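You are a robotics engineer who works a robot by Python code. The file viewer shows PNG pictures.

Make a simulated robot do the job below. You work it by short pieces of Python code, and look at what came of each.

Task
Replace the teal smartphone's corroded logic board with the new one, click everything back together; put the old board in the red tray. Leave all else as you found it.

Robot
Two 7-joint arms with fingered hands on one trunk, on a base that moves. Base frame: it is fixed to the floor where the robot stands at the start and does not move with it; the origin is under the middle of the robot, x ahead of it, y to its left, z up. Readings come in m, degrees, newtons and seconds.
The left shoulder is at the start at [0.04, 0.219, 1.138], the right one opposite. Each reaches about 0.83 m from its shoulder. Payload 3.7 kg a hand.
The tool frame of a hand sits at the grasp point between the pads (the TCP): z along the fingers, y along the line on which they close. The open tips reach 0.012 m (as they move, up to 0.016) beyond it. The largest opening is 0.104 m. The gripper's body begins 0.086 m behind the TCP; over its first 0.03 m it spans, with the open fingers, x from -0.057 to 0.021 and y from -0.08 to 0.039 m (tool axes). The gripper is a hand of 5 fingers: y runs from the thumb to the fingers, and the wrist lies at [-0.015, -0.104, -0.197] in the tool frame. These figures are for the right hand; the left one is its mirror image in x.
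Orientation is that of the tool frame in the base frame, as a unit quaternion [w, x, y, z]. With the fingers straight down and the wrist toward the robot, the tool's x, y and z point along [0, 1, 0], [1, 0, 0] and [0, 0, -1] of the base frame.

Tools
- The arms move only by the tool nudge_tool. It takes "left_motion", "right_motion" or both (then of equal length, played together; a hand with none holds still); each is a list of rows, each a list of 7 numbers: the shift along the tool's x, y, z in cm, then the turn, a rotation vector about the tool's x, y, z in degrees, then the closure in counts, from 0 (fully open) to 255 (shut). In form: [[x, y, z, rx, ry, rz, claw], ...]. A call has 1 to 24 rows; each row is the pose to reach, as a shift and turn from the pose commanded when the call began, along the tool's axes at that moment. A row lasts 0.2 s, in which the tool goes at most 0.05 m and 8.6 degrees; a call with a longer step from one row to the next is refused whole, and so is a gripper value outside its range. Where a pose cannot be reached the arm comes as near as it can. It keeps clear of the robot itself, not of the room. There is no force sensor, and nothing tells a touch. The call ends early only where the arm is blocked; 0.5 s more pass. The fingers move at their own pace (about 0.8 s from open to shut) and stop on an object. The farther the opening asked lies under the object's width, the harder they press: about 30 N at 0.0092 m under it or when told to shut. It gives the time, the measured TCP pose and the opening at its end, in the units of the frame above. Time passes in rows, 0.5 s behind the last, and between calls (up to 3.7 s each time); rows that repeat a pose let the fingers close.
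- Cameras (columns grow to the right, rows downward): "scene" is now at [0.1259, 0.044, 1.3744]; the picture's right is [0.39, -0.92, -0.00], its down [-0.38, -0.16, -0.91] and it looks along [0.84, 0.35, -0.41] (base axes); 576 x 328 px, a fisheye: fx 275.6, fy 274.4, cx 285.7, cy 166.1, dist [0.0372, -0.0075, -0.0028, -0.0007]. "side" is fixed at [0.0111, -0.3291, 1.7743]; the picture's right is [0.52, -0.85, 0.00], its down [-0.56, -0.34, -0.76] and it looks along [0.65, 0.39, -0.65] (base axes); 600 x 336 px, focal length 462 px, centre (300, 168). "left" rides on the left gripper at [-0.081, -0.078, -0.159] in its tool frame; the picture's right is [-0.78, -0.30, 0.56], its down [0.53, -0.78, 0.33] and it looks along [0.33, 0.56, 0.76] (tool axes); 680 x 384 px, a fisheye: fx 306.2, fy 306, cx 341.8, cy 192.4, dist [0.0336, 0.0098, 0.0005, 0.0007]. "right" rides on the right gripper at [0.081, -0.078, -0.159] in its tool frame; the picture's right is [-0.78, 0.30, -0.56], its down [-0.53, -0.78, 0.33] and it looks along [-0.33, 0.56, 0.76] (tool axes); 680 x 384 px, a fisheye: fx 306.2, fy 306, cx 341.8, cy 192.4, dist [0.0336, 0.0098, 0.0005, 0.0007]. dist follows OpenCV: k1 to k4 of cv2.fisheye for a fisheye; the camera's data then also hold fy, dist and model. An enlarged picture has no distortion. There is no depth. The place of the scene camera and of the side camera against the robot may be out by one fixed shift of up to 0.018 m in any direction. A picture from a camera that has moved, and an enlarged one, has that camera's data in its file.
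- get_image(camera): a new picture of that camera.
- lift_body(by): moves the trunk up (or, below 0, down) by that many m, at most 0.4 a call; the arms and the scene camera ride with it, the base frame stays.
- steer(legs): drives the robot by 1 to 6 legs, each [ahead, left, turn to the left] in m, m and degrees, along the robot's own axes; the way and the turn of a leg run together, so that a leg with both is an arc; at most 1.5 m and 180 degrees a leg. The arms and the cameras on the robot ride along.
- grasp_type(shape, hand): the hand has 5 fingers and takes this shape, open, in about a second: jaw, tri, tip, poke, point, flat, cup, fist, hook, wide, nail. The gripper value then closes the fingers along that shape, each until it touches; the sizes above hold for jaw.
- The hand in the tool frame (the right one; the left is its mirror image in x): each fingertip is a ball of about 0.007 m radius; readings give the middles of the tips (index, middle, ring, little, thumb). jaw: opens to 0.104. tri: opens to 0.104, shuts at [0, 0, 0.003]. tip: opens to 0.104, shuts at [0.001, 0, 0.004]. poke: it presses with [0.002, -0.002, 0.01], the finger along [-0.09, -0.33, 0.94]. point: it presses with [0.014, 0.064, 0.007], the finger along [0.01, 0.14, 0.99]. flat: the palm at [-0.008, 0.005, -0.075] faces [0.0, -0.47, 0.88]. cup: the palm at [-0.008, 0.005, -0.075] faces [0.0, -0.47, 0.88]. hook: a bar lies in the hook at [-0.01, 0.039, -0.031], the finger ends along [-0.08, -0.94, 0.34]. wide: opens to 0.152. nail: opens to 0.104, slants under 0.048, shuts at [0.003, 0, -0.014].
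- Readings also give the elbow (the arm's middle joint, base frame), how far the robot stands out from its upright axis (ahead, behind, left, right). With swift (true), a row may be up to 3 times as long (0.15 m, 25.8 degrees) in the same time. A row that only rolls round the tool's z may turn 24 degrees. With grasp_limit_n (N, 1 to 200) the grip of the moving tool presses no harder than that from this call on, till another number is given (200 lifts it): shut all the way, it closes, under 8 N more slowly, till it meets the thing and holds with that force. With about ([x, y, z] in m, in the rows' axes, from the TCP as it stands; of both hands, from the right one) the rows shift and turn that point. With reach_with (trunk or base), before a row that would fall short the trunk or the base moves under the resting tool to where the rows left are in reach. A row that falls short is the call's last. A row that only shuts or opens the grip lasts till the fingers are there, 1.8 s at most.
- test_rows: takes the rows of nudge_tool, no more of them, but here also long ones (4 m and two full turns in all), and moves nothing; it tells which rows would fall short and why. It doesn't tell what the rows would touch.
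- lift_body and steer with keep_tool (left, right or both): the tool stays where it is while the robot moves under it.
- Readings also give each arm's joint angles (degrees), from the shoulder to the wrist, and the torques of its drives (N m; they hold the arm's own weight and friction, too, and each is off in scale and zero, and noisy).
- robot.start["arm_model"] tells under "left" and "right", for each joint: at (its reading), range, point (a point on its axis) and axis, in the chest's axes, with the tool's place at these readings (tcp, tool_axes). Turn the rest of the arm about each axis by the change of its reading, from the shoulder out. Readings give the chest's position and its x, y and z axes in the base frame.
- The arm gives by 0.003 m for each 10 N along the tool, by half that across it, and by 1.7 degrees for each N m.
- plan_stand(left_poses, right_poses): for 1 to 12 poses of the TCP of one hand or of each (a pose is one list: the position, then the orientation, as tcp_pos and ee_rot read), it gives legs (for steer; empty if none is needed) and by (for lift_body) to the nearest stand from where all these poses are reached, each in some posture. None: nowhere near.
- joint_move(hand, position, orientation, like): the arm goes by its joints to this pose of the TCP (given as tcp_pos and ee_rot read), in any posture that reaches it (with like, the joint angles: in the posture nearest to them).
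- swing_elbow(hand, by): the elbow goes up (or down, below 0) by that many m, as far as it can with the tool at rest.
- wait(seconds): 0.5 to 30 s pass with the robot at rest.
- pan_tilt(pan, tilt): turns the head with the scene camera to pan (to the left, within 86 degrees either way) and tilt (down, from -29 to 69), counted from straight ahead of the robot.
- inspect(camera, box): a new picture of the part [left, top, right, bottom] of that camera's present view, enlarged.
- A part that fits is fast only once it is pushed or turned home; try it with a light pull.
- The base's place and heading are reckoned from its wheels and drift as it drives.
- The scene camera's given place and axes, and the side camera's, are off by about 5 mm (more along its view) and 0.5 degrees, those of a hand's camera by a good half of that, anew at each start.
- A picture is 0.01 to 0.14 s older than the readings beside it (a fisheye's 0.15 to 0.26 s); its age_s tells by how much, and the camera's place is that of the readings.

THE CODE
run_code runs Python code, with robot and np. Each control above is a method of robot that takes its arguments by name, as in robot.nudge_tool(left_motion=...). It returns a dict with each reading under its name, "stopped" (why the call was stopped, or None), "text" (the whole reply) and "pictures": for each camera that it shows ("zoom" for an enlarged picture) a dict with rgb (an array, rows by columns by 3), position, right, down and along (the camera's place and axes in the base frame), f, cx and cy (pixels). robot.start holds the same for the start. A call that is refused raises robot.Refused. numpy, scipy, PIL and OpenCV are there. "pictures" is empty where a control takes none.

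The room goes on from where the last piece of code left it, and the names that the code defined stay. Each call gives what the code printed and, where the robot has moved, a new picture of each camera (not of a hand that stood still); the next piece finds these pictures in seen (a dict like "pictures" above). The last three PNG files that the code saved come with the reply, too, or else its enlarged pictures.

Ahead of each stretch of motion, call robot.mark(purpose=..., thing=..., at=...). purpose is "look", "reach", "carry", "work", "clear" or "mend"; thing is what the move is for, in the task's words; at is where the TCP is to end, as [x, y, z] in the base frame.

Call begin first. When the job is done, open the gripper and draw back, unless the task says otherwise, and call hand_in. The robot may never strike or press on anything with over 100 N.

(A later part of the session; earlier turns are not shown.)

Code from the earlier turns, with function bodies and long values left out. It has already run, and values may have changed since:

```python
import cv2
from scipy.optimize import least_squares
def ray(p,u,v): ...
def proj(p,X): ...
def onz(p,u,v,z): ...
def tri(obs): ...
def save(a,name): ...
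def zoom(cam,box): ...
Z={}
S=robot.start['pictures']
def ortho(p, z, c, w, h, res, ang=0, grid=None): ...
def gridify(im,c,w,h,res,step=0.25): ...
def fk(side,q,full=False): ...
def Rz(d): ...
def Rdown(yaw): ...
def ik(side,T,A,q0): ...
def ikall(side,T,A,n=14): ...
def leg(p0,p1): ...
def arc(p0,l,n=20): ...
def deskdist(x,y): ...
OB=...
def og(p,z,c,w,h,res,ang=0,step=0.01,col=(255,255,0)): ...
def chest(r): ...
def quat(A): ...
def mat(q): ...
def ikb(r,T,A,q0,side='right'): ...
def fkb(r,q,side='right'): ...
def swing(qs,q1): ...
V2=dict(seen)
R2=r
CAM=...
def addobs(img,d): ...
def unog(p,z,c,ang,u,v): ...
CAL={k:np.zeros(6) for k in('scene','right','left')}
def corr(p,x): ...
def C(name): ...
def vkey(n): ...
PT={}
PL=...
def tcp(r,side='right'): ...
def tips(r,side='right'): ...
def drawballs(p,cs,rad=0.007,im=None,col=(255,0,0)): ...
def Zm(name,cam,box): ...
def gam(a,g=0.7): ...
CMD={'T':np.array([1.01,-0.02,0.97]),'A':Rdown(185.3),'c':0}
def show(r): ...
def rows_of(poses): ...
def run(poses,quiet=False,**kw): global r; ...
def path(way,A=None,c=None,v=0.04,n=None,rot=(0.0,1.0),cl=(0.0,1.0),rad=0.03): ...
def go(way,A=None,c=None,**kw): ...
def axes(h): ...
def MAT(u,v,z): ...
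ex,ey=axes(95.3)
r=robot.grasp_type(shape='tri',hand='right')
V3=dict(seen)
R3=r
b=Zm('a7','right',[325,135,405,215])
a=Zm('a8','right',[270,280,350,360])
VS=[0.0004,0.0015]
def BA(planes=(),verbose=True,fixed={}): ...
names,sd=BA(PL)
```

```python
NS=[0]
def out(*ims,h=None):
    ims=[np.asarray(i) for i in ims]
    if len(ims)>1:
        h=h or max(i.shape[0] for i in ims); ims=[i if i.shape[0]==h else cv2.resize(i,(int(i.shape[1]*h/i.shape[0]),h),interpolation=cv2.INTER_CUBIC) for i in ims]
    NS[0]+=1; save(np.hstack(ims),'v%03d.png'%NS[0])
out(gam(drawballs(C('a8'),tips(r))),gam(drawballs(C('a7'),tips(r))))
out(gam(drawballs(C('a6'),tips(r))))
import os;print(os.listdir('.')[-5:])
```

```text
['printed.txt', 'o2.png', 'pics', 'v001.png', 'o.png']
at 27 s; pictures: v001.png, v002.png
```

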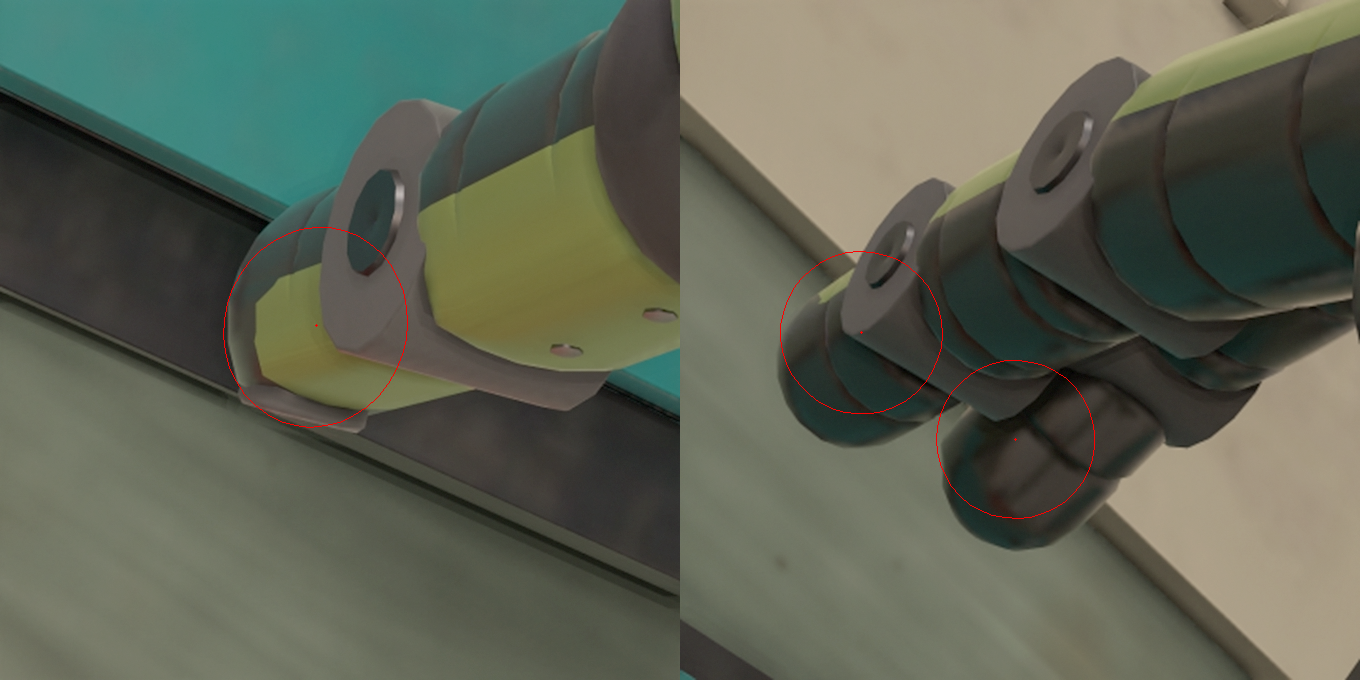

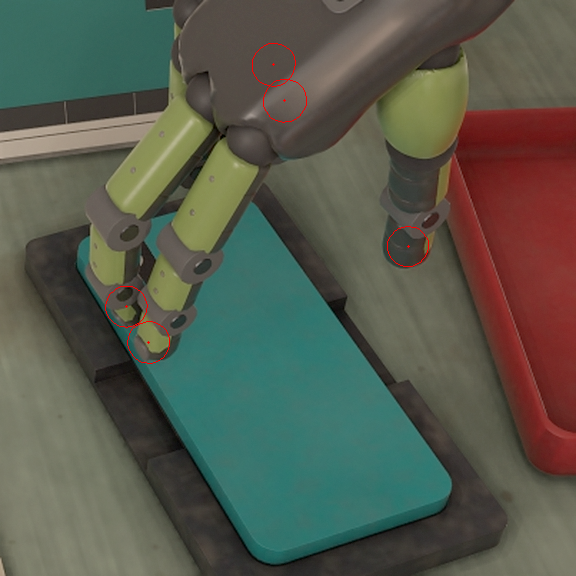

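```python
ci,e1=tri([(C('a7'),177,366),(C('a6'),156,338)]);ct,e2=tri([(C('a8'),319,322),(C('a6'),405,246)])
t,A=tcp(r);print(ci,e1,A.T@(ci-t),ct,e2,A.T@(ct-t))
zt=PT['L1'][2]
a=Zm('a9','right',[150,140,400,370])
pc=PT['L1']+ex*0.0208-ey*0.0617;print(pc,CMD['T'])
for c_ in(ci,ct): print((c_-pc)@ex,(c_-pc)@ey,c_[2]-zt)
out(gam(og(a,zt,pc,0.13,0.2,0.00022,95.2)),gam(og(C('a6'),zt,pc,0.13,0.2,0.00022,95.2)))
```

```text
[1.0178 0.0603 0.8615] [0.1, 0.1] [0.0082 0.0489 0.0041] [1.1181 0.078  0.8611] [0.3, 0.3] [-0.0003 -0.0526  0.0043]
[1.0657 0.0747 0.821 ] [1.0648 0.0738 0.865 ]
-0.048964195260886106 -0.009954232238705143 0.04052128355541351
0.05254272705210534 -0.0015839068367288118 0.040131937575828336
at 27 s; pictures: v003.png
```

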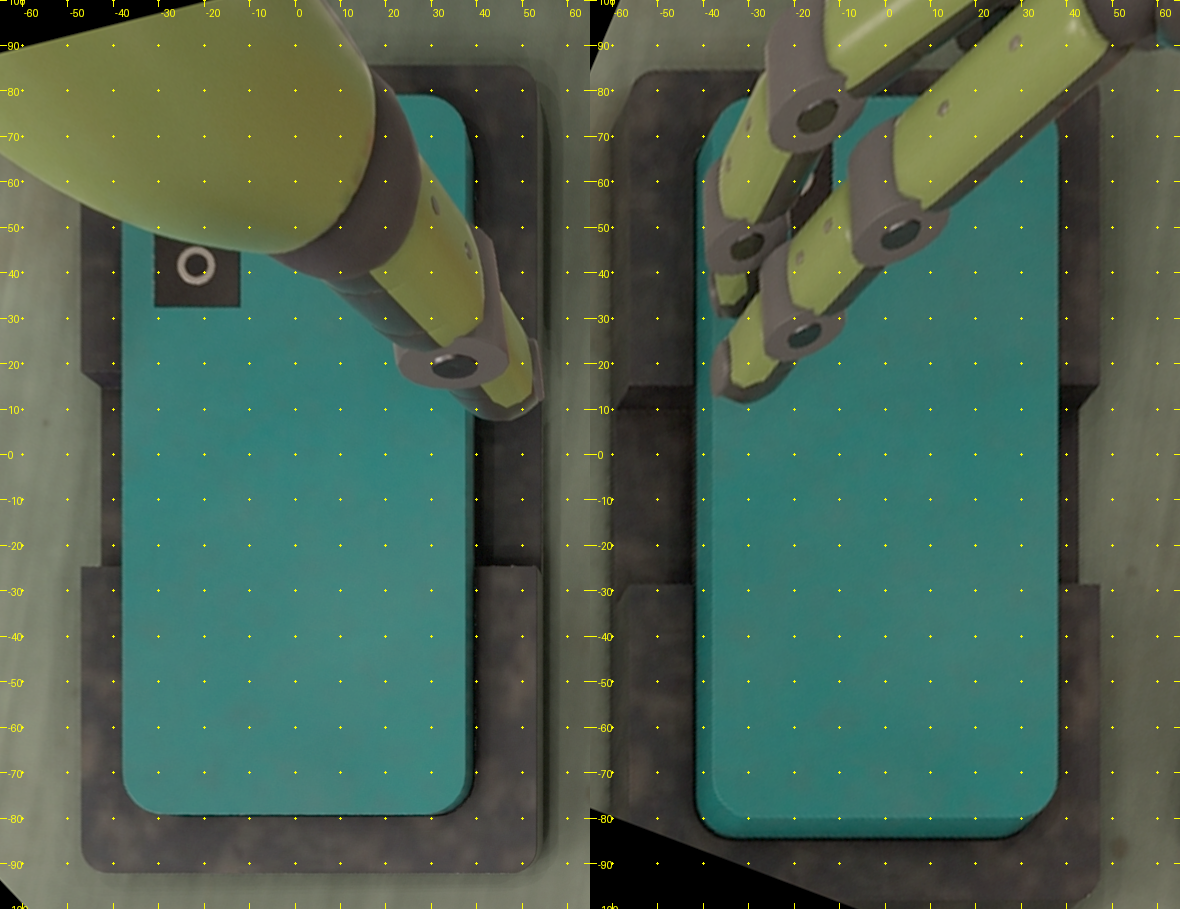

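```python
T=CMD['T']-ex*0.0005+ey*0.001+[0,0,-0.043]
robot.mark(purpose='reach',thing='back cover of the teal smartphone',at=list(T))
go([T],v=0.02)
run([(T,CMD['A'],255)],grasp_limit_n=20)
G={'cover':dict(T=CMD['T'].copy(),A=CMD['A'].copy())}
a=Zm('b1','scene',[300,120,380,200]);b=Zm('b2','right',[230,140,430,360])
out(gam(drawballs(a,tips(r))),gam(drawballs(b,tips(r))))
```

```text
t 27.7 stop None tcp [1.0632 0.0738 0.8212] err mm [-1.  -1.  -0.8] deg [-0.08  0.08 -0.03] w 0.0918 
  tips [0.009, 0.0521, 0.0041] [-0.0083, 0.0531, 0.0043] [0.0005, -0.0539, 0.0029] 
  q [56.7, 60.5, -62.3, 78.0, 111.7, -76.6, -80.5] tau [9.93, 6.63, 6.69, 2.18, 0.52, 0.13, -0.02] chest [0.7922, -0.4219, 1.1359]
t 29.4 stop None tcp [1.0629 0.074  0.8225] err mm [-1.3 -0.8  0.5] deg [-0.08  0.08 -0.03] w 0.07 
  tips [0.0085, 0.0414, 0.004] [-0.0092, 0.0403, 0.0039] [0.0006, -0.043, 0.0034] 
  q [56.7, 60.5, -62.3, 78.2, 111.7, -76.5, -80.4] tau [10.43, 7.56, 7.04, 0.92, 0.18, -0.05, -0.07] chest [0.7918, -0.422, 1.1359]
at 29 s; pictures: scene, right, side, v004.png
```

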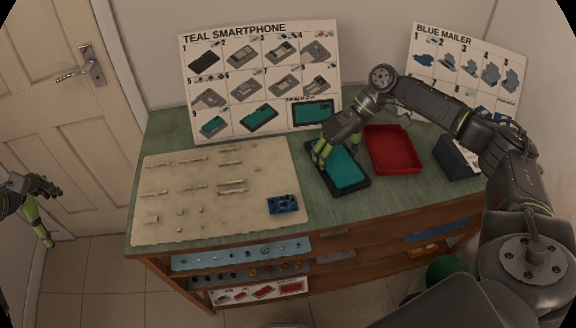

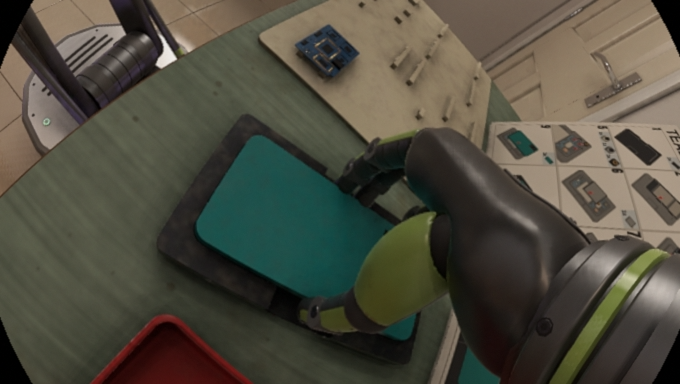

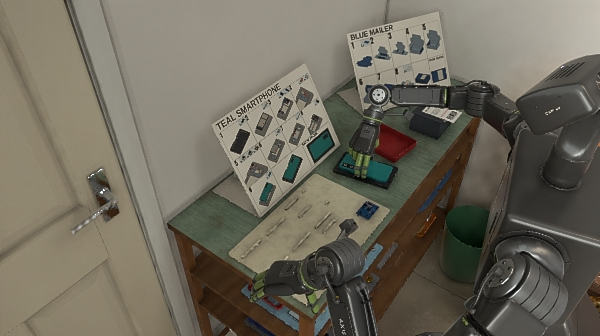

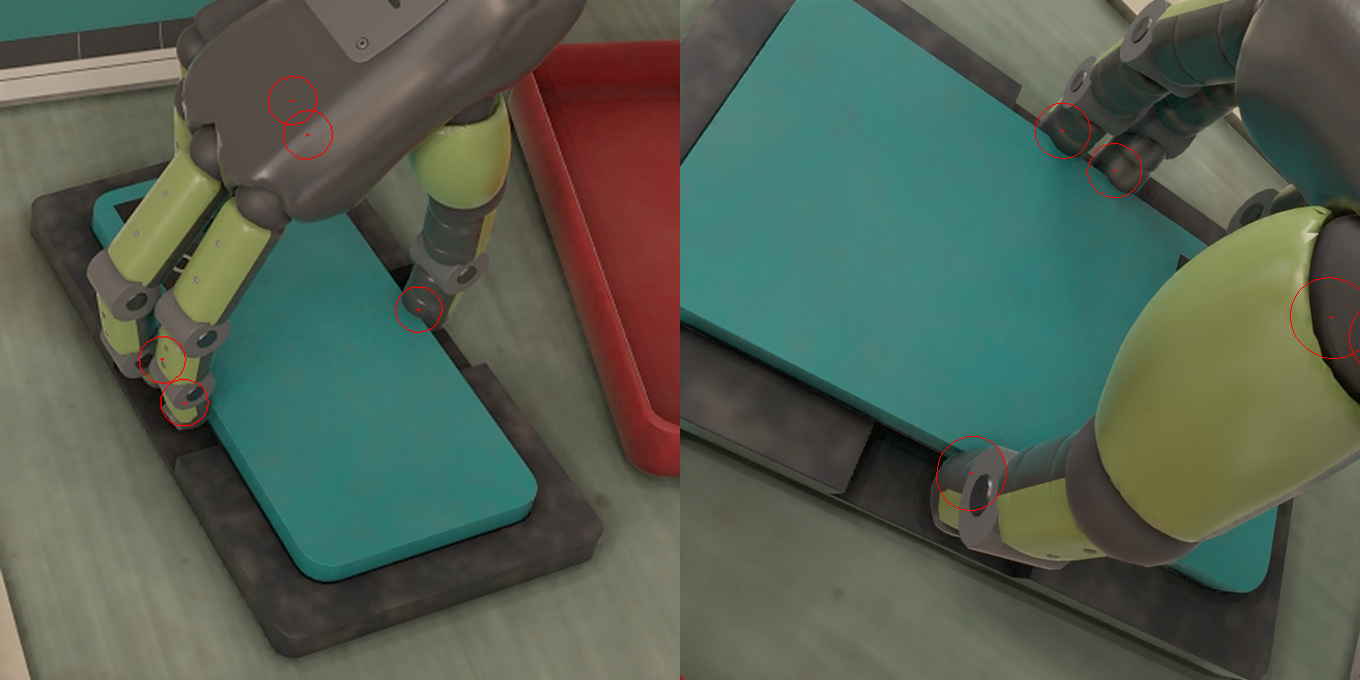

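```python
Zm('g_cover','right',[150,105,430,375]);Zm('g_cover_s','scene',[292,122,382,204]);V4=dict(seen);R4=r
T=CMD['T']+[0,0,0.012]
robot.mark(purpose='work',thing='back cover of the teal smartphone',at=list(T))
go([T],n=5)
a=Zm('b1','scene',[300,120,380,200]);b=Zm('b2','right',[150,105,430,375])
out(gam(a['rgb']),gam(b['rgb']))
```

```text
t 30.9 stop None tcp [1.0634 0.0748 0.8343] err mm [-0.8  0.   0.3] deg [ 0.    0.   -0.03] w 0.0684 
  tips [0.0092, 0.0405, 0.0038] [-0.0084, 0.0413, 0.0043] [-0.0007, -0.0441, 0.0034] 
  q [57.8, 61.0, -61.7, 78.9, 111.8, -77.7, -79.3] tau [9.93, 6.24, 6.78, 1.88, 0.59, 0.08, -0.04] chest [0.7922, -0.422, 1.1359]
at 31 s; pictures: scene, right, side, v005.png
```

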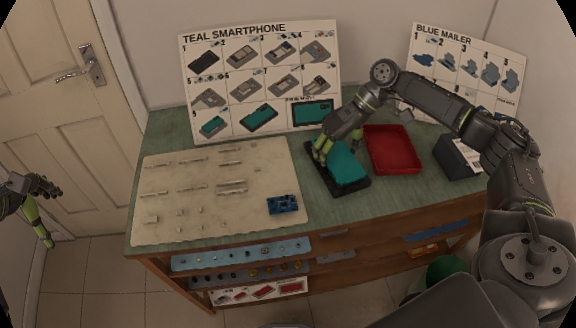

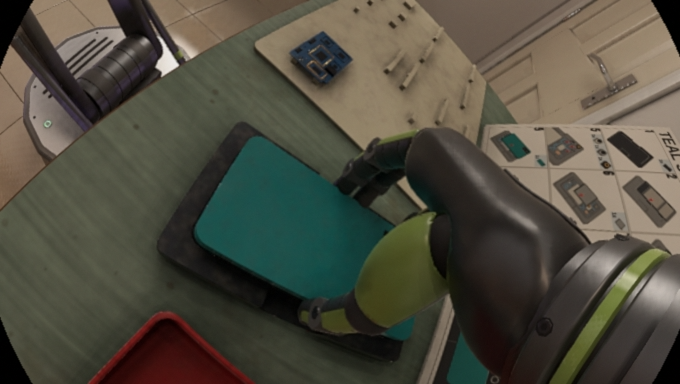

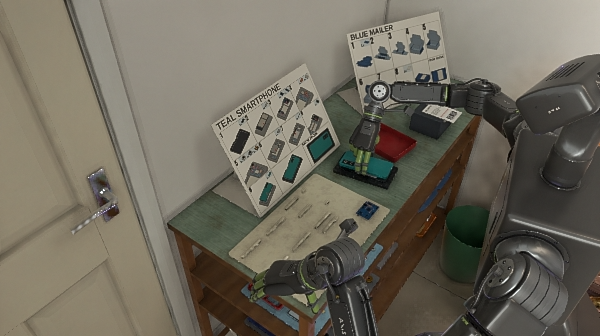

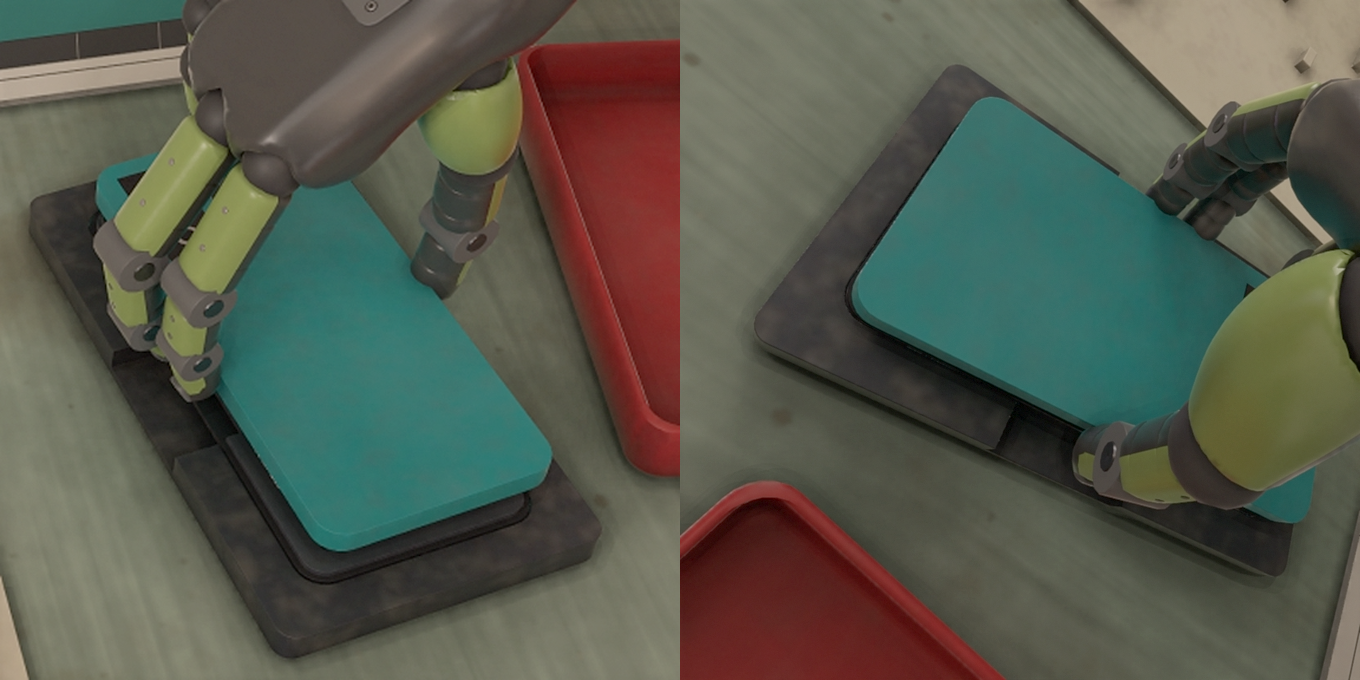

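```python
Zm('h_cover','right',[150,105,430,375])
Tt=MAT(-91,48.5,0.8195)
robot.mark(purpose='carry',thing='back cover of the teal smartphone',at=list(Tt))
go([np.r_[CMD['T'][:2],0.875],np.r_[Tt[:2]-[0,0.01],0.875],np.r_[Tt[:2],0.832]],A=Rdown(175.2),v=0.045,rot=(0.15,0.85),rad=0.04)
a=Zm('b1','scene',[135,125,235,225]);b=Zm('b2','right',[150,105,430,375])
out(gam(a['rgb']),gam(b['rgb']))
a=Zm('ph1','scene',[300,125,378,200])
out(gam(a['rgb']),gam(og(a,0.819,pc,0.1,0.18,0.0002,95.2)))
```

```text
t 35.2 stop None tcp [0.6705 0.1402 0.8304] err mm [ 2.2 -0.6 -1.6] deg [ 0.31 -0.34 -0.14] w 0.0683 
  tips [0.0092, 0.0405, 0.0038] [-0.0075, 0.0405, 0.004] [0.0006, -0.0434, 0.0025] 
  q [70.4, 7.1, -72.0, 53.6, 88.4, -60.6, -41.3] tau [14.88, -0.5, 5.78, 3.3, 0.32, 0.54, -0.03] chest [0.7886, -0.4222, 1.1382]
at 35 s; pictures: scene, right, side, v006.png, v007.png
```

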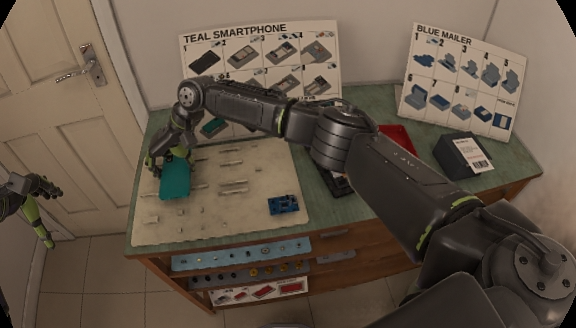

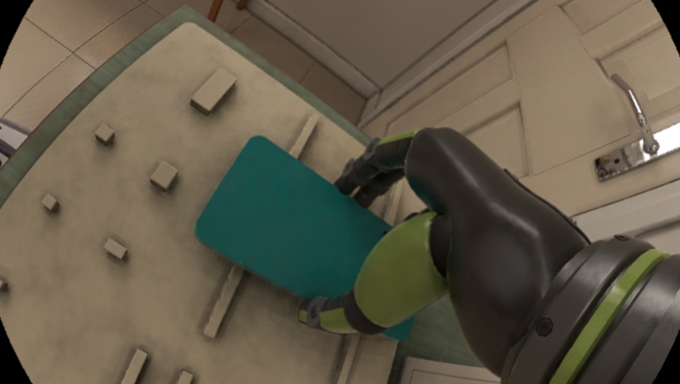

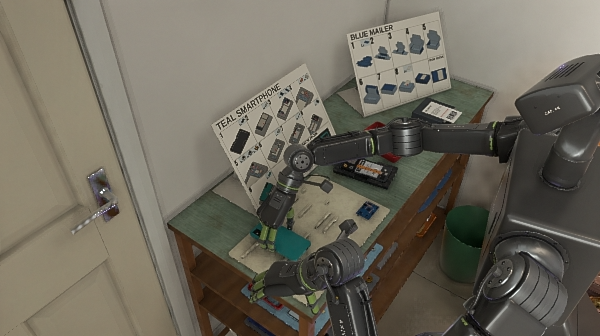

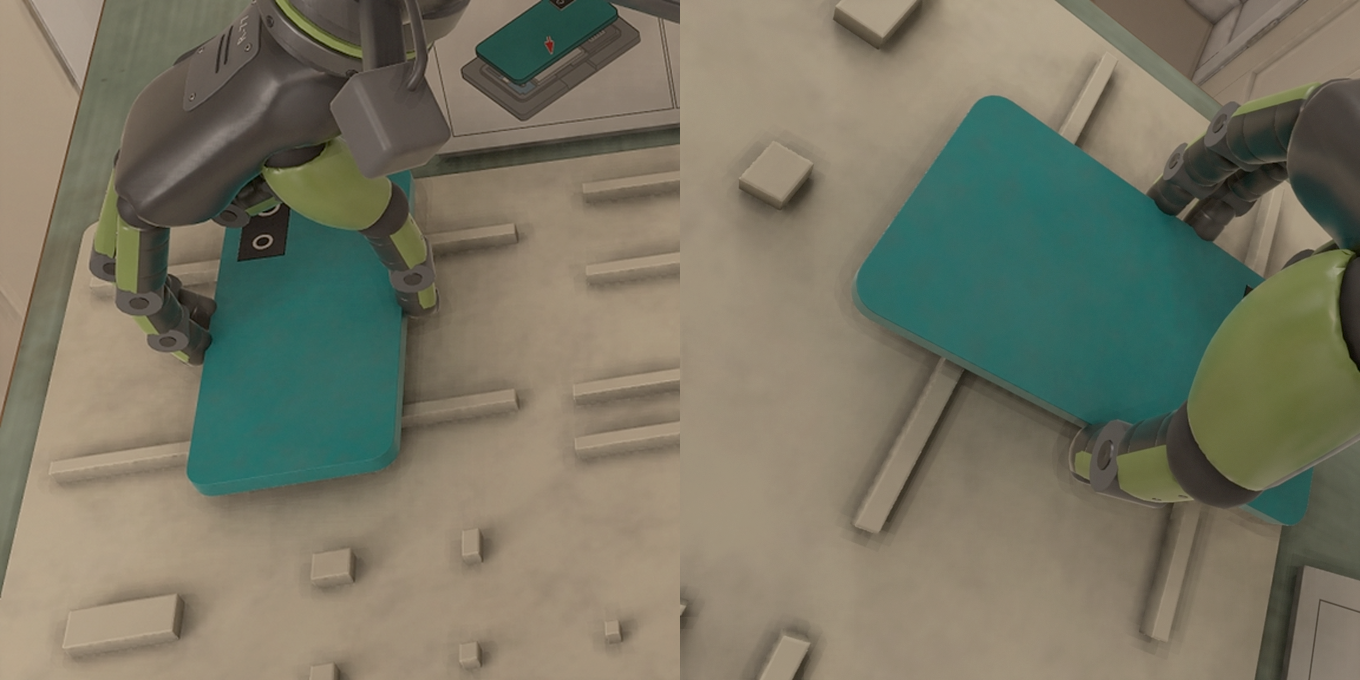

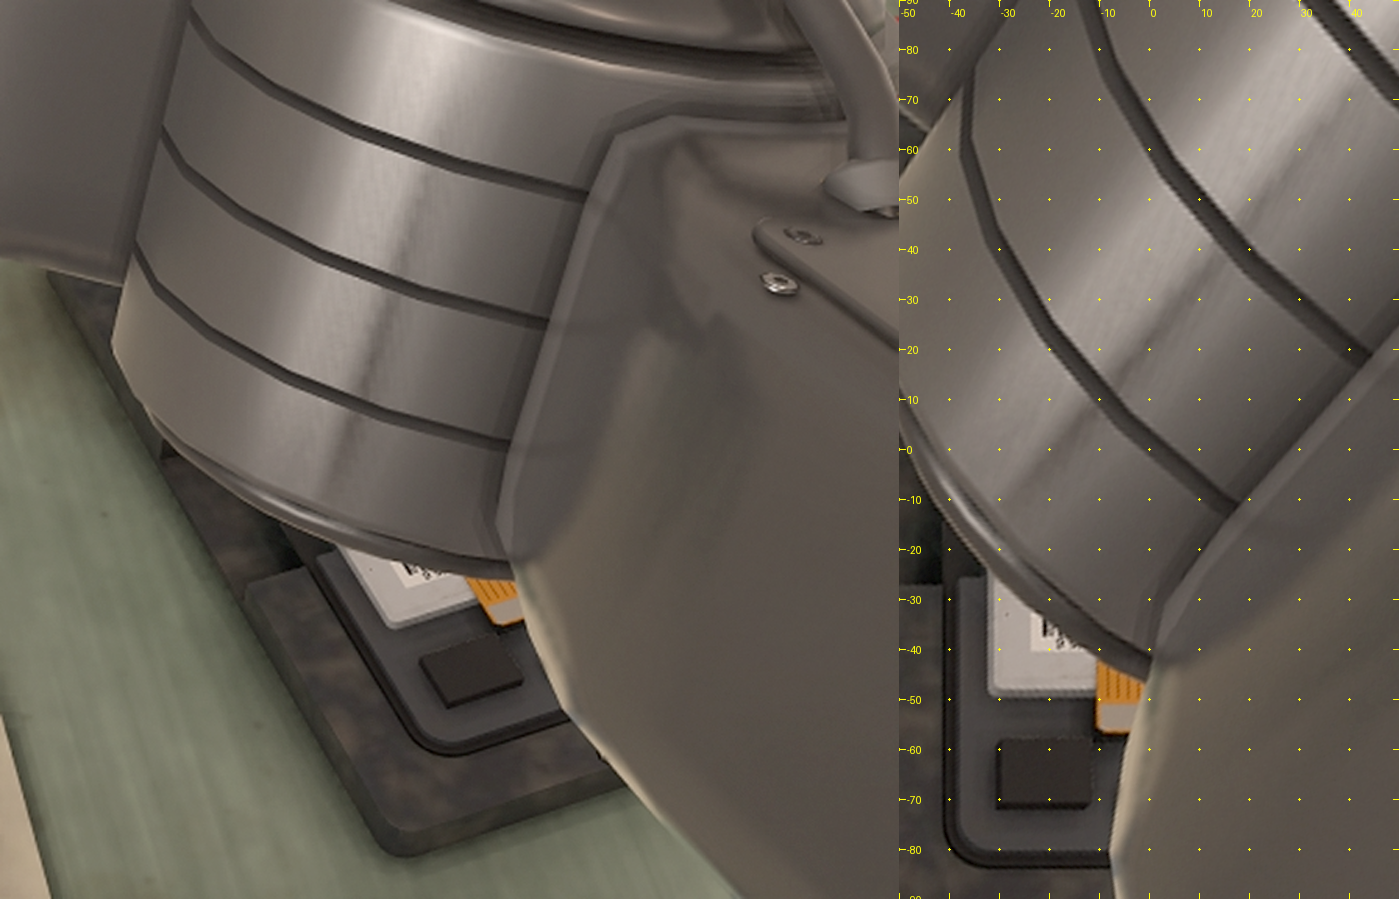

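```python
V5=dict(seen);R5=r
a=Zm('e1','right',[25,110,185,270]);b=Zm('e2','right',[135,50,335,200]);c_=Zm('e3','scene',[140,165,230,245])
out(gam(a['rgb']));out(gam(b['rgb']));out(gam(c_['rgb']))
```

```text
at 35 s; pictures: v008.png, v009.png, v010.png
```

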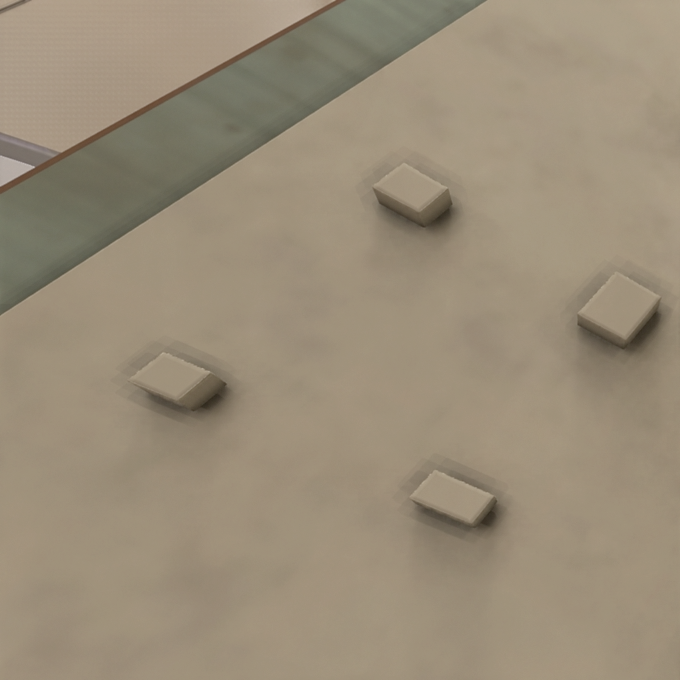

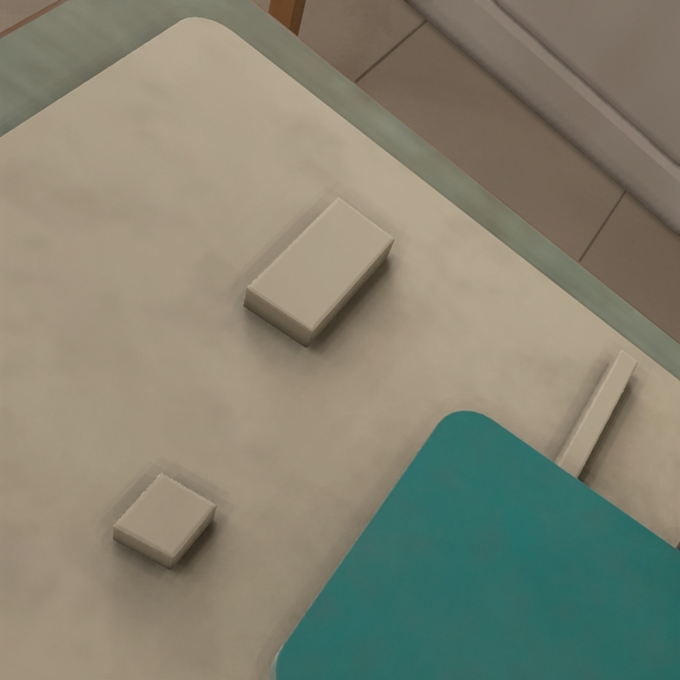

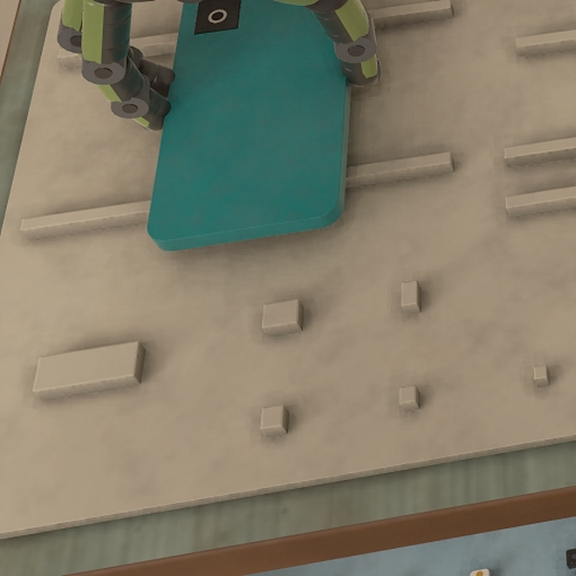

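```python
addobs('e1',{'cam1':(411,188),'cam2':(170,377),'shield':(619,305),'copper':(453,497)})
addobs('e2',{'brk':(322,262),'shield':(166,517)})
addobs('e3',{'brk':(87,366),'shield':(281,313),'copper':(410,293),'cam1':(273,416),'cam2':(408,395),'cam3':(540,373)})
names,sd=BA(PL)
for k in('brk','cam1','cam2','cam3','shield','copper','flex1','sLL','L1','L2'): print(k,PT[k],sd[names.index(k)])
zs=[0.828,0.831,0.834]
out(*[gam((og(C('e3'),z,CMD['T'],0.10,0.2,0.00025,85.2)*0.5+og(C('b2'),z,CMD['T'],0.10,0.2,0.00025,85.2)*0.5)) for z in zs])
```

```text
scene [ 9.66 -0.24 -2.39  0.11  5.42  3.59] sd [1.93 2.15 1.78 3.01 3.08 2.06]
right [ 1.56  2.07  2.25 -7.71 -0.5   1.83] sd [1.13 0.87 1.46 1.83 1.75 1.9 ]
left [-1.61 -0.46 -0.39  1.36  0.69 -1.44] sd [1.44 1.33 1.56 3.15 3.26 2.99]
cost 68.28671081196573 {'m1': (0.8, 1.6), 'm3': (1.4, 2.2), 'm5': (1.5, 3.1), 'n2': (1.1, 1.5), 'a2': (2.0, 3.7), 'e2': (1.2, 1.7), 'e3': (0.5, 0.8), 'e1': (0.5, 0.7), 'm2': (1.2, 3.2), 'm4': (1.0, 1.7), 'n1': (1.4, 2.2), 'a1': (1.0, 1.7), 'n3': (1.8, 2.5), 'p1': (0.8, 1.2), 'a3': (0.8, 1.0), 'p3': (0.5, 0.5), 't2': (0.2, 0.2), 't3': (0.5, 0.6), 't1': (0.4, 0.4), 't4': (1.3, 1.3), 'a4': (0.4, 0.7), 'a5': (1.1, 1.7), 'c1': (0.5, 0.8)}
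   left [ 0.5424 -0.097   1.1232] [-0.06 -0.02 -0.02  0.19  0.1  -0.2 ]
   right [0.7405 0.0534 0.9893] [ 0.03 -0.31  0.26  0.7   0.51  0.26]
   right [ 0.7878 -0.0025  1.144 ] [-0.1   0.23  0.21  0.7  -0.19 -2.69]
   right [ 1.0959 -0.0934  1.1288] [-0.11  1.14  0.23 -1.67  2.1   1.04]
   right [1.1514 0.0013 1.0236] [ 0.25 -0.66 -0.87 -0.7  -2.95  1.08]
   scene [ 0.8101 -0.3143  1.328 ] [ 0.02 -0.06  0.01  0.47  0.09 -0.15]
   scene [ 0.8114 -0.3146  1.3279] [-0.07  0.02  0.01 -0.09 -0.34 -0.58]
   scene [ 0.8125 -0.3156  1.3276] [ 0.11  0.08 -0.04 -0.71  1.    0.95]
   scene [ 0.8126 -0.3152  1.3271] [-0.05 -0.04  0.02  0.32 -0.47 -0.03]
brk [0.6018 0.0277 0.8145] [0.7937 0.718  1.9511]
cam1 [ 0.6701 -0.0131  0.8143] [0.6732 0.6961 1.9347]
cam2 [ 0.72   -0.0175  0.8142] [0.6164 0.6796 1.9228]
cam3 [ 0.7695 -0.0218  0.8141] [0.6127 0.6503 1.9104]
shield [0.6741 0.0316 0.8144] [0.6577 0.6519 1.9384]
copper [0.7238 0.0273 0.8143] [0.5988 0.6358 1.9267]
flex1 [0.8705 0.1074 0.8142] [0.6456 0.7066 1.9344]
sLL [ 0.8934 -0.0171  0.8165] [0.6077 0.6302 1.8803]
L1 [1.0387 0.1342 0.8242] [0.6865 0.857  1.9585]
L2 [1.04   0.1138 0.8243] [0.6708 0.7351 1.9561]
at 35 s; pictures: v011.png
```

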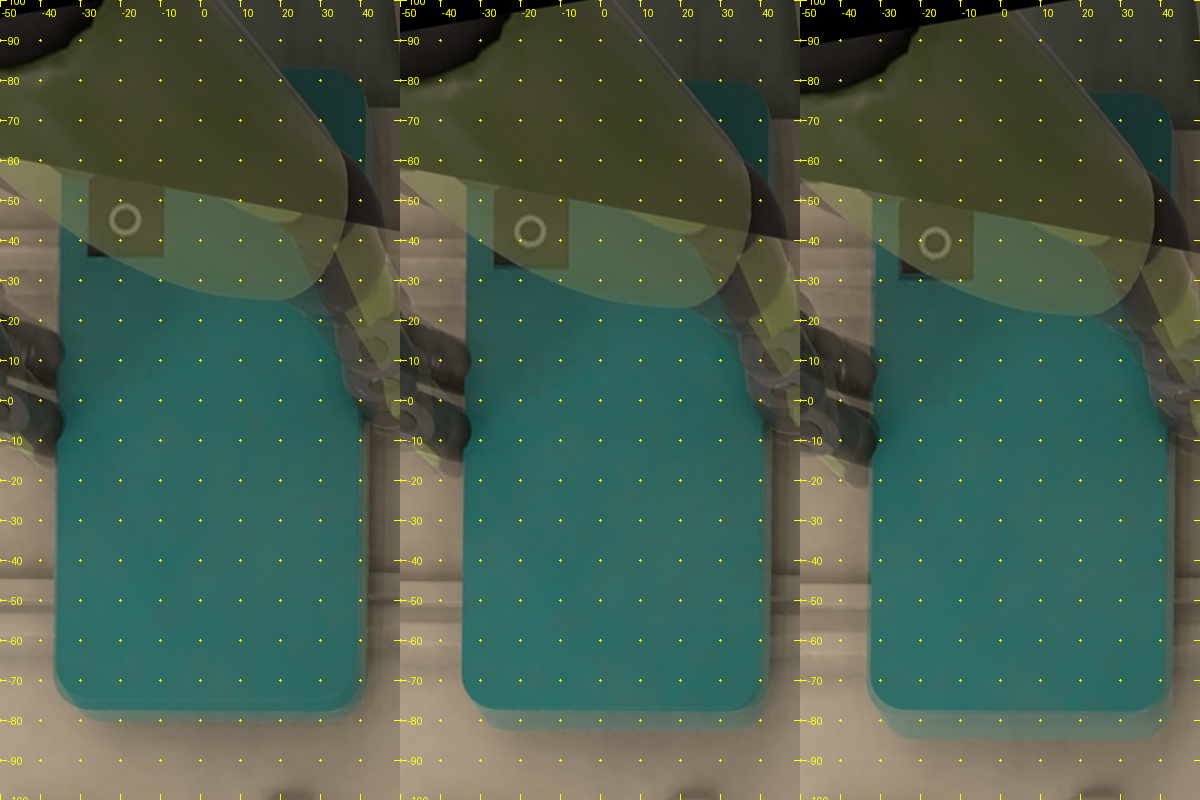

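```python
addobs('a7',{'bi':(177,366)});addobs('a8',{'bt':(319,322)});addobs('a6',{'bi':(156,338),'bt':(405,246)})
tp=tips(R3);FX={'bi':(np.r_[tp[0][:2],0.861],np.array([0.002,0.002,0.0008])),'bt':(np.r_[tp[4][:2],0.861],np.array([0.002,0.002,0.0008]))}
names,sd=BA(PL,verbose=False,fixed=FX)
print(CAL)
for k in('brk','cam1','cam2','cam3','shield','copper','flex1','sLL','L1','L2','bi','bt'): print(k,PT[k],sd[names.index(k)])
T=CMD['T']+[0,0,-0.0108]
go([T],n=4)
G['cover_rest']=dict(T=CMD['T'].copy(),A=CMD['A'].copy())
Zm('r_cover','right',[150,105,430,375])
robot.mark(purpose='clear',thing='back cover of the teal smartphone',at=list(T+[0,0,0.05]))
run([(T,CMD['A'],30)])
a=Zm('b1','scene',[135,125,235,225]);b=Zm('r_cover2','right',[150,105,430,375])
out(gam(a['rgb']),gam(b['rgb']))
```

```text
{'scene': array([ 0.0101,  0.0024, -0.0017,  0.0018,  0.0046,  0.005 ]), 'right': array([ 0.0005,  0.0024,  0.0036, -0.0082, -0.0008,  0.0021]), 'left': array([-0.0013,  0.0001,  0.0003,  0.0007, -0.    , -0.0006])}
brk [0.6015 0.0275 0.8125] [0.7829 0.7144 1.1409]
cam1 [ 0.6699 -0.0133  0.8124] [0.6625 0.6851 1.1158]
cam2 [ 0.7198 -0.0178  0.8123] [0.6051 0.6632 1.0943]
cam3 [ 0.7693 -0.022   0.8121] [0.5999 0.6285 1.0779]
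shield [0.6739 0.0314 0.8124] [0.6481 0.6418 1.1164]
copper [0.7236 0.0272 0.8123] [0.5886 0.6206 1.0951]
flex1 [0.8704 0.1072 0.8123] [0.6311 0.6867 1.1122]
sLL [ 0.8933 -0.0174  0.8146] [0.5871 0.5943 0.9216]
L1 [1.0386 0.134  0.8223] [0.6648 0.814  0.963 ]
L2 [1.04   0.1136 0.8224] [0.6457 0.676  0.9548]
bi [1.0168 0.0605 0.8614] [0.6757 0.5908 0.6466]
bt [1.1165 0.0778 0.8609] [0.6602 0.7366 0.6692]
t 36.4 stop None tcp [0.6679 0.1402 0.821 ] err mm [-0.4 -0.6 -0.2] deg [ 0.23 -0.25  0.02] w 0.0679 
  tips [0.0092, 0.0405, 0.0038] [-0.0075, 0.0405, 0.004] [0.0006, -0.0434, 0.0025] 
  q [70.0, 6.4, -73.3, 52.0, 89.3, -59.3, -42.5] tau [14.75, -0.71, 5.6, 3.28, 0.25, 0.56, -0.03] chest [0.7891, -0.4211, 1.1382]
t 37.7 stop None tcp [0.6681 0.1403 0.8208] err mm [-0.2 -0.5 -0.4] deg [ 0.23 -0.25  0.02] w 0.0925 
  tips [0.0092, 0.0526, 0.0042] [-0.0074, 0.0529, 0.0036] [0.0, -0.0534, 0.003] 
  q [70.0, 6.4, -73.3, 52.0, 89.3, -59.3, -42.5] tau [15.44, -0.81, 5.52, 3.26, 0.29, 0.51, 0.01] chest [0.7891, -0.4211, 1.1382]
at 38 s; pictures: scene, right, side, v012.png
```

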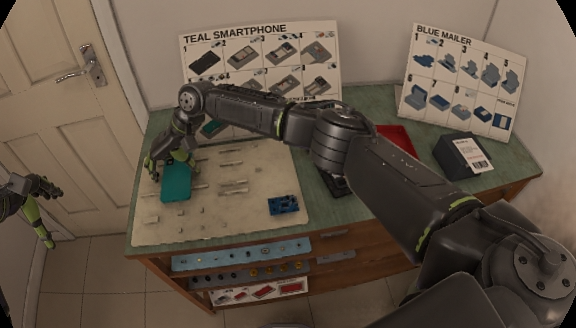

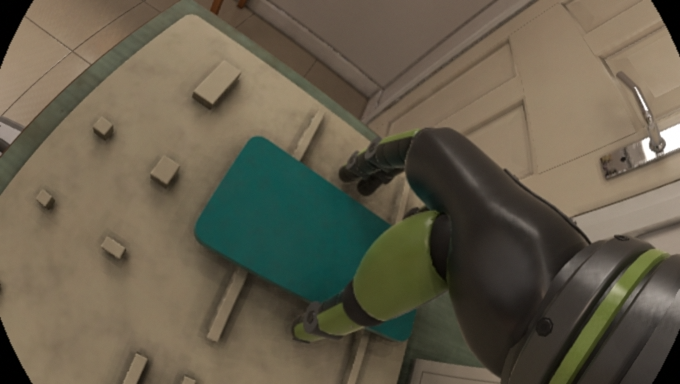

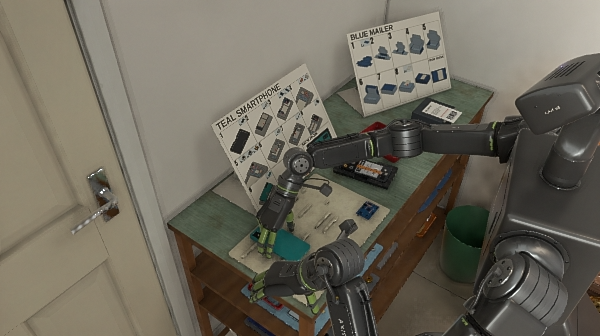

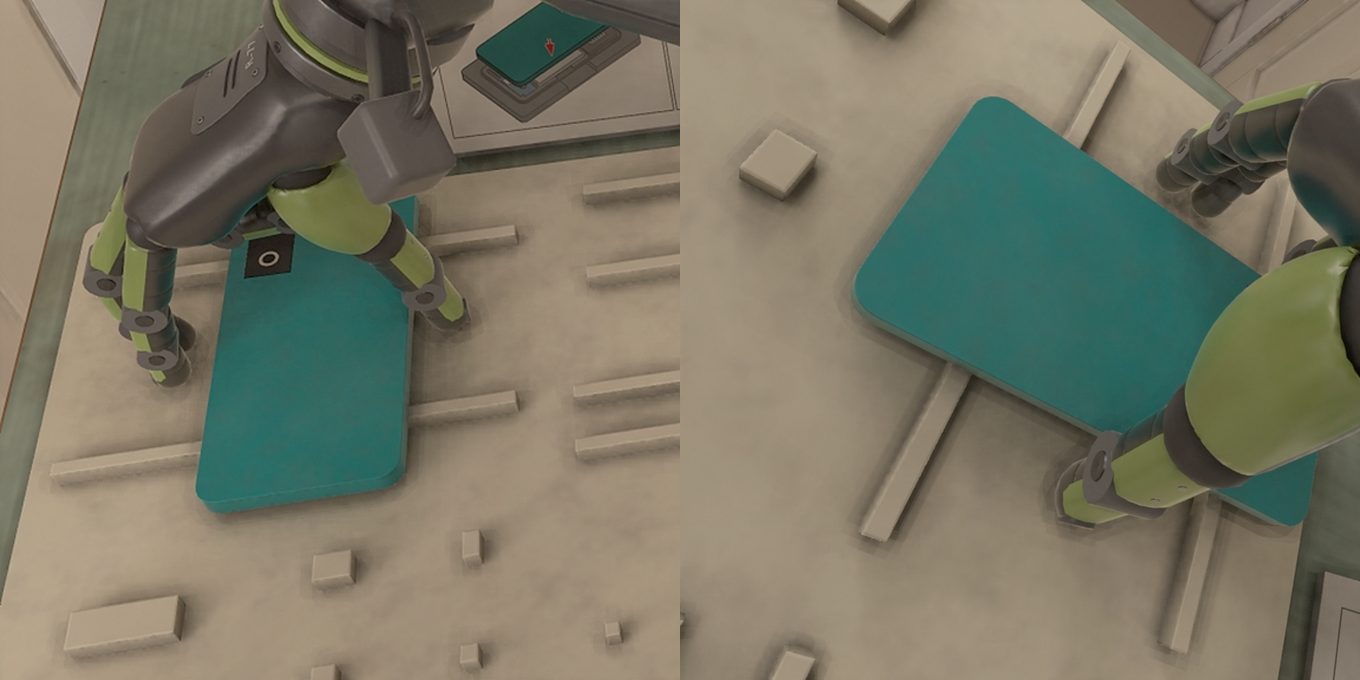

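```python
pc=PT['L1']+ex*0.0208-ey*0.0617; ex,ey=axes(95.2)
def PH(u,v,z): return np.r_[pc[:2],z]+ex*u/1000+ey*v/1000
def uv(X): return np.round([(X-pc)@ex*1000,(X-pc)@ey*1000,X[2]*1000],1)
Th=PH(0,55,0.875)
robot.mark(purpose='reach',thing='bracket over the logic board',at=list(Th))
go([np.r_[CMD['T'][:2],0.88],Th+[-0.02,0,0.008],Th],A=Rdown(185.2),v=0.045,rot=(0.15,0.85),rad=0.04)
V6=dict(seen);R6=r
a=Zm('i1','right',[130,100,410,370]);b=Zm('i2','scene',[300,125,378,200])
out(gam(a['rgb']),gam(b['rgb']))
out(gam(og(a,0.818,pc,0.1,0.18,0.00018,95.2)),gam(og(b,0.818,pc,0.1,0.18,0.00018,95.2)))
```

```text
t 41.7 stop None tcp [1.0598 0.1309 0.8747] err mm [-0.3  1.6 -0.3] deg [-0.08  0.08 -0.09] w 0.0925 
  tips [0.0092, 0.0526, 0.0042] [-0.0074, 0.0529, 0.0036] [0.0, -0.0534, 0.003] 
  q [68.2, 51.8, -62.8, 63.1, 110.4, -86.5, -81.0] tau [12.86, 4.34, 6.16, 2.36, 0.53, 0.1, 0.01] chest [0.7889, -0.4232, 1.1353]
at 42 s; pictures: scene, right, side, v013.png, v014.png
```

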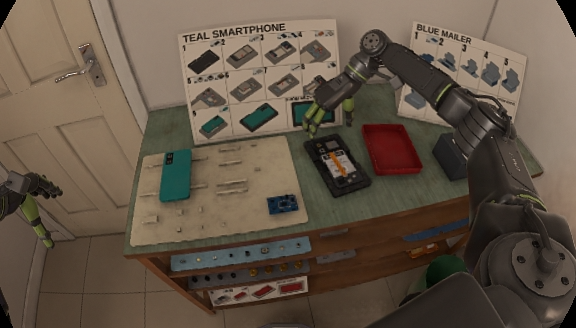

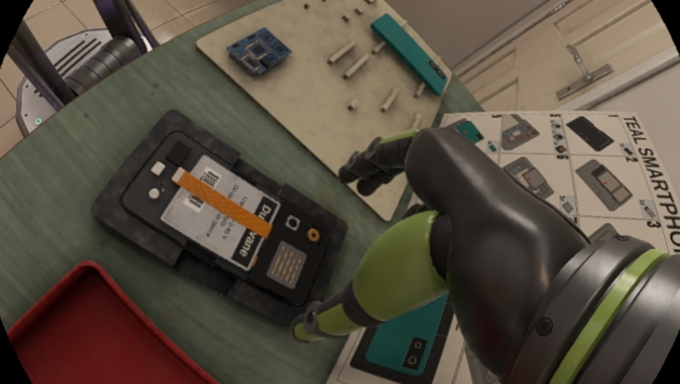

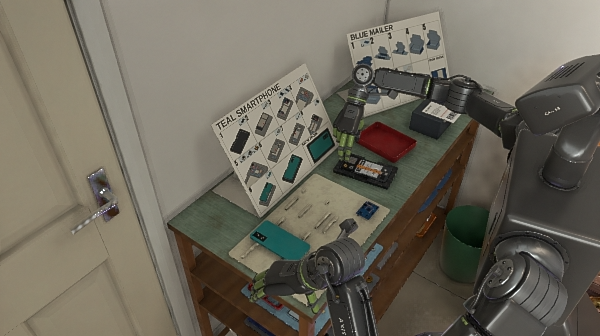

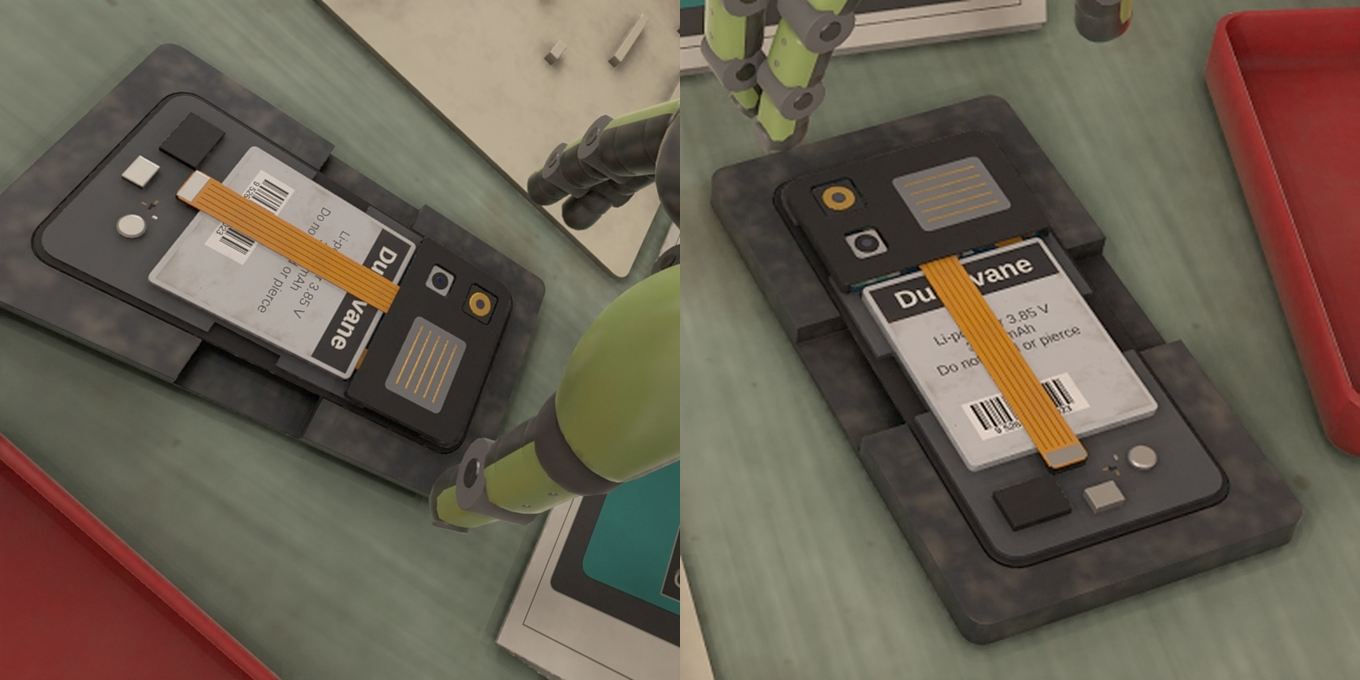

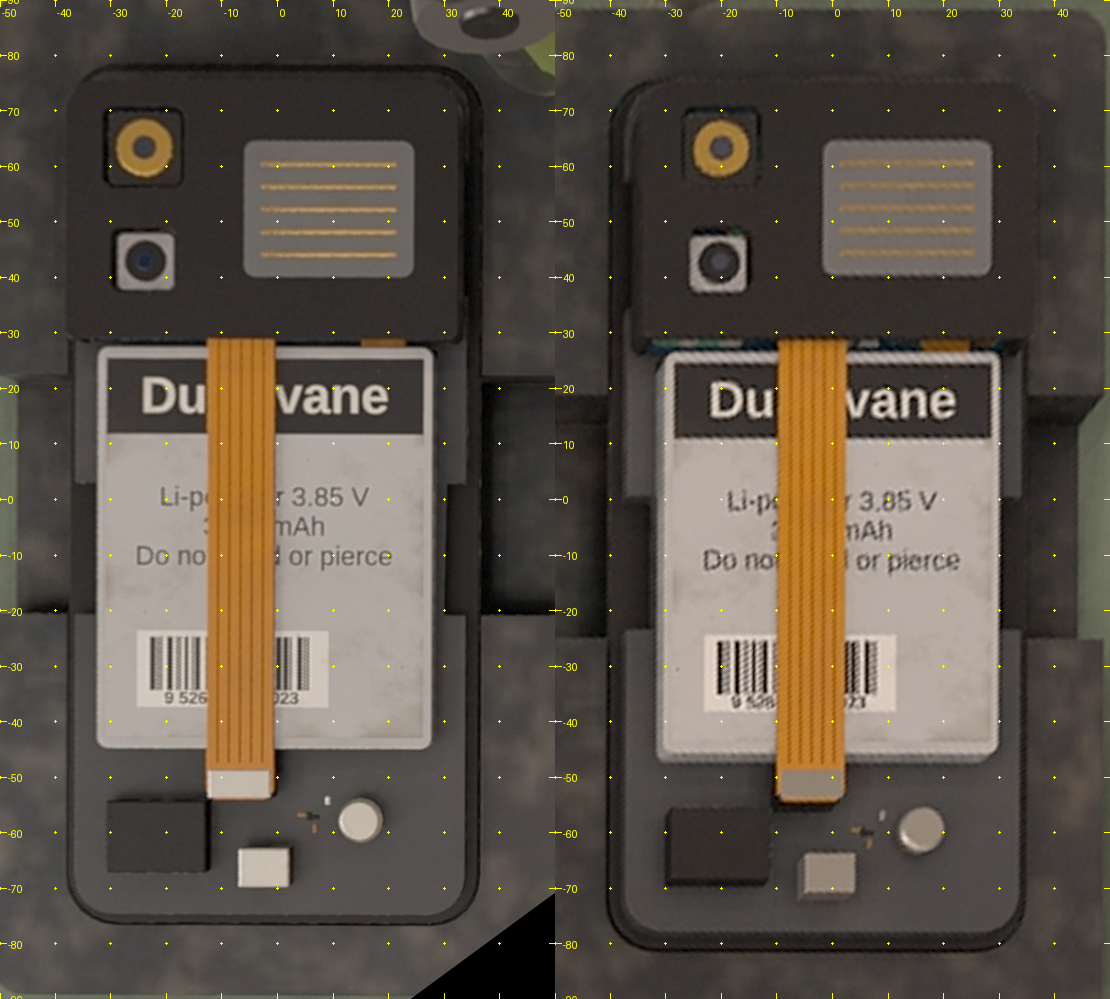

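```python
a=Zm('i3','right',[235,195,348,308]);b=Zm('i4','scene',[304,130,356,178]);c_=Zm('i5','right',[125,125,238,238]);d_=Zm('i6','scene',[322,150,374,198]);e_=Zm('i7','side',[330,140,400,195]);CAL['side']=np.zeros(6)
```

```text
Traceback (most recent call last):
  File "code45", line 2, in <module>
    a=Zm('i3','right',[235,195,348,308]);b=Zm('i4','scene',[304,130,356,178]);c_=Zm('i5','right',[125,125,238,238]);d_=Zm('i6','scene',[322,150,374,198]);e_=Zm('i7','side',[330,140,400,195]);CAL['side']=np.zeros(6)
                                                                                                                                                             ~~^^^^^^^^^^^^^^^^^^^^^^^^^^^^^^^
  File "code29", line 13, in Zm
    Z[name]=zoom(cam,box);CAM[name]=cam;return C(name)
                                               ~^^^^^^
  File "code28", line 21, in C
    def C(name): return corr(Z[name],CAL[CAM[name]])
                                     ~~~^^^^^^^^^^^
KeyError: 'side'
at 42 s; pictures: 091_zoom.png, 092_zoom.png, 093_zoom.png
```

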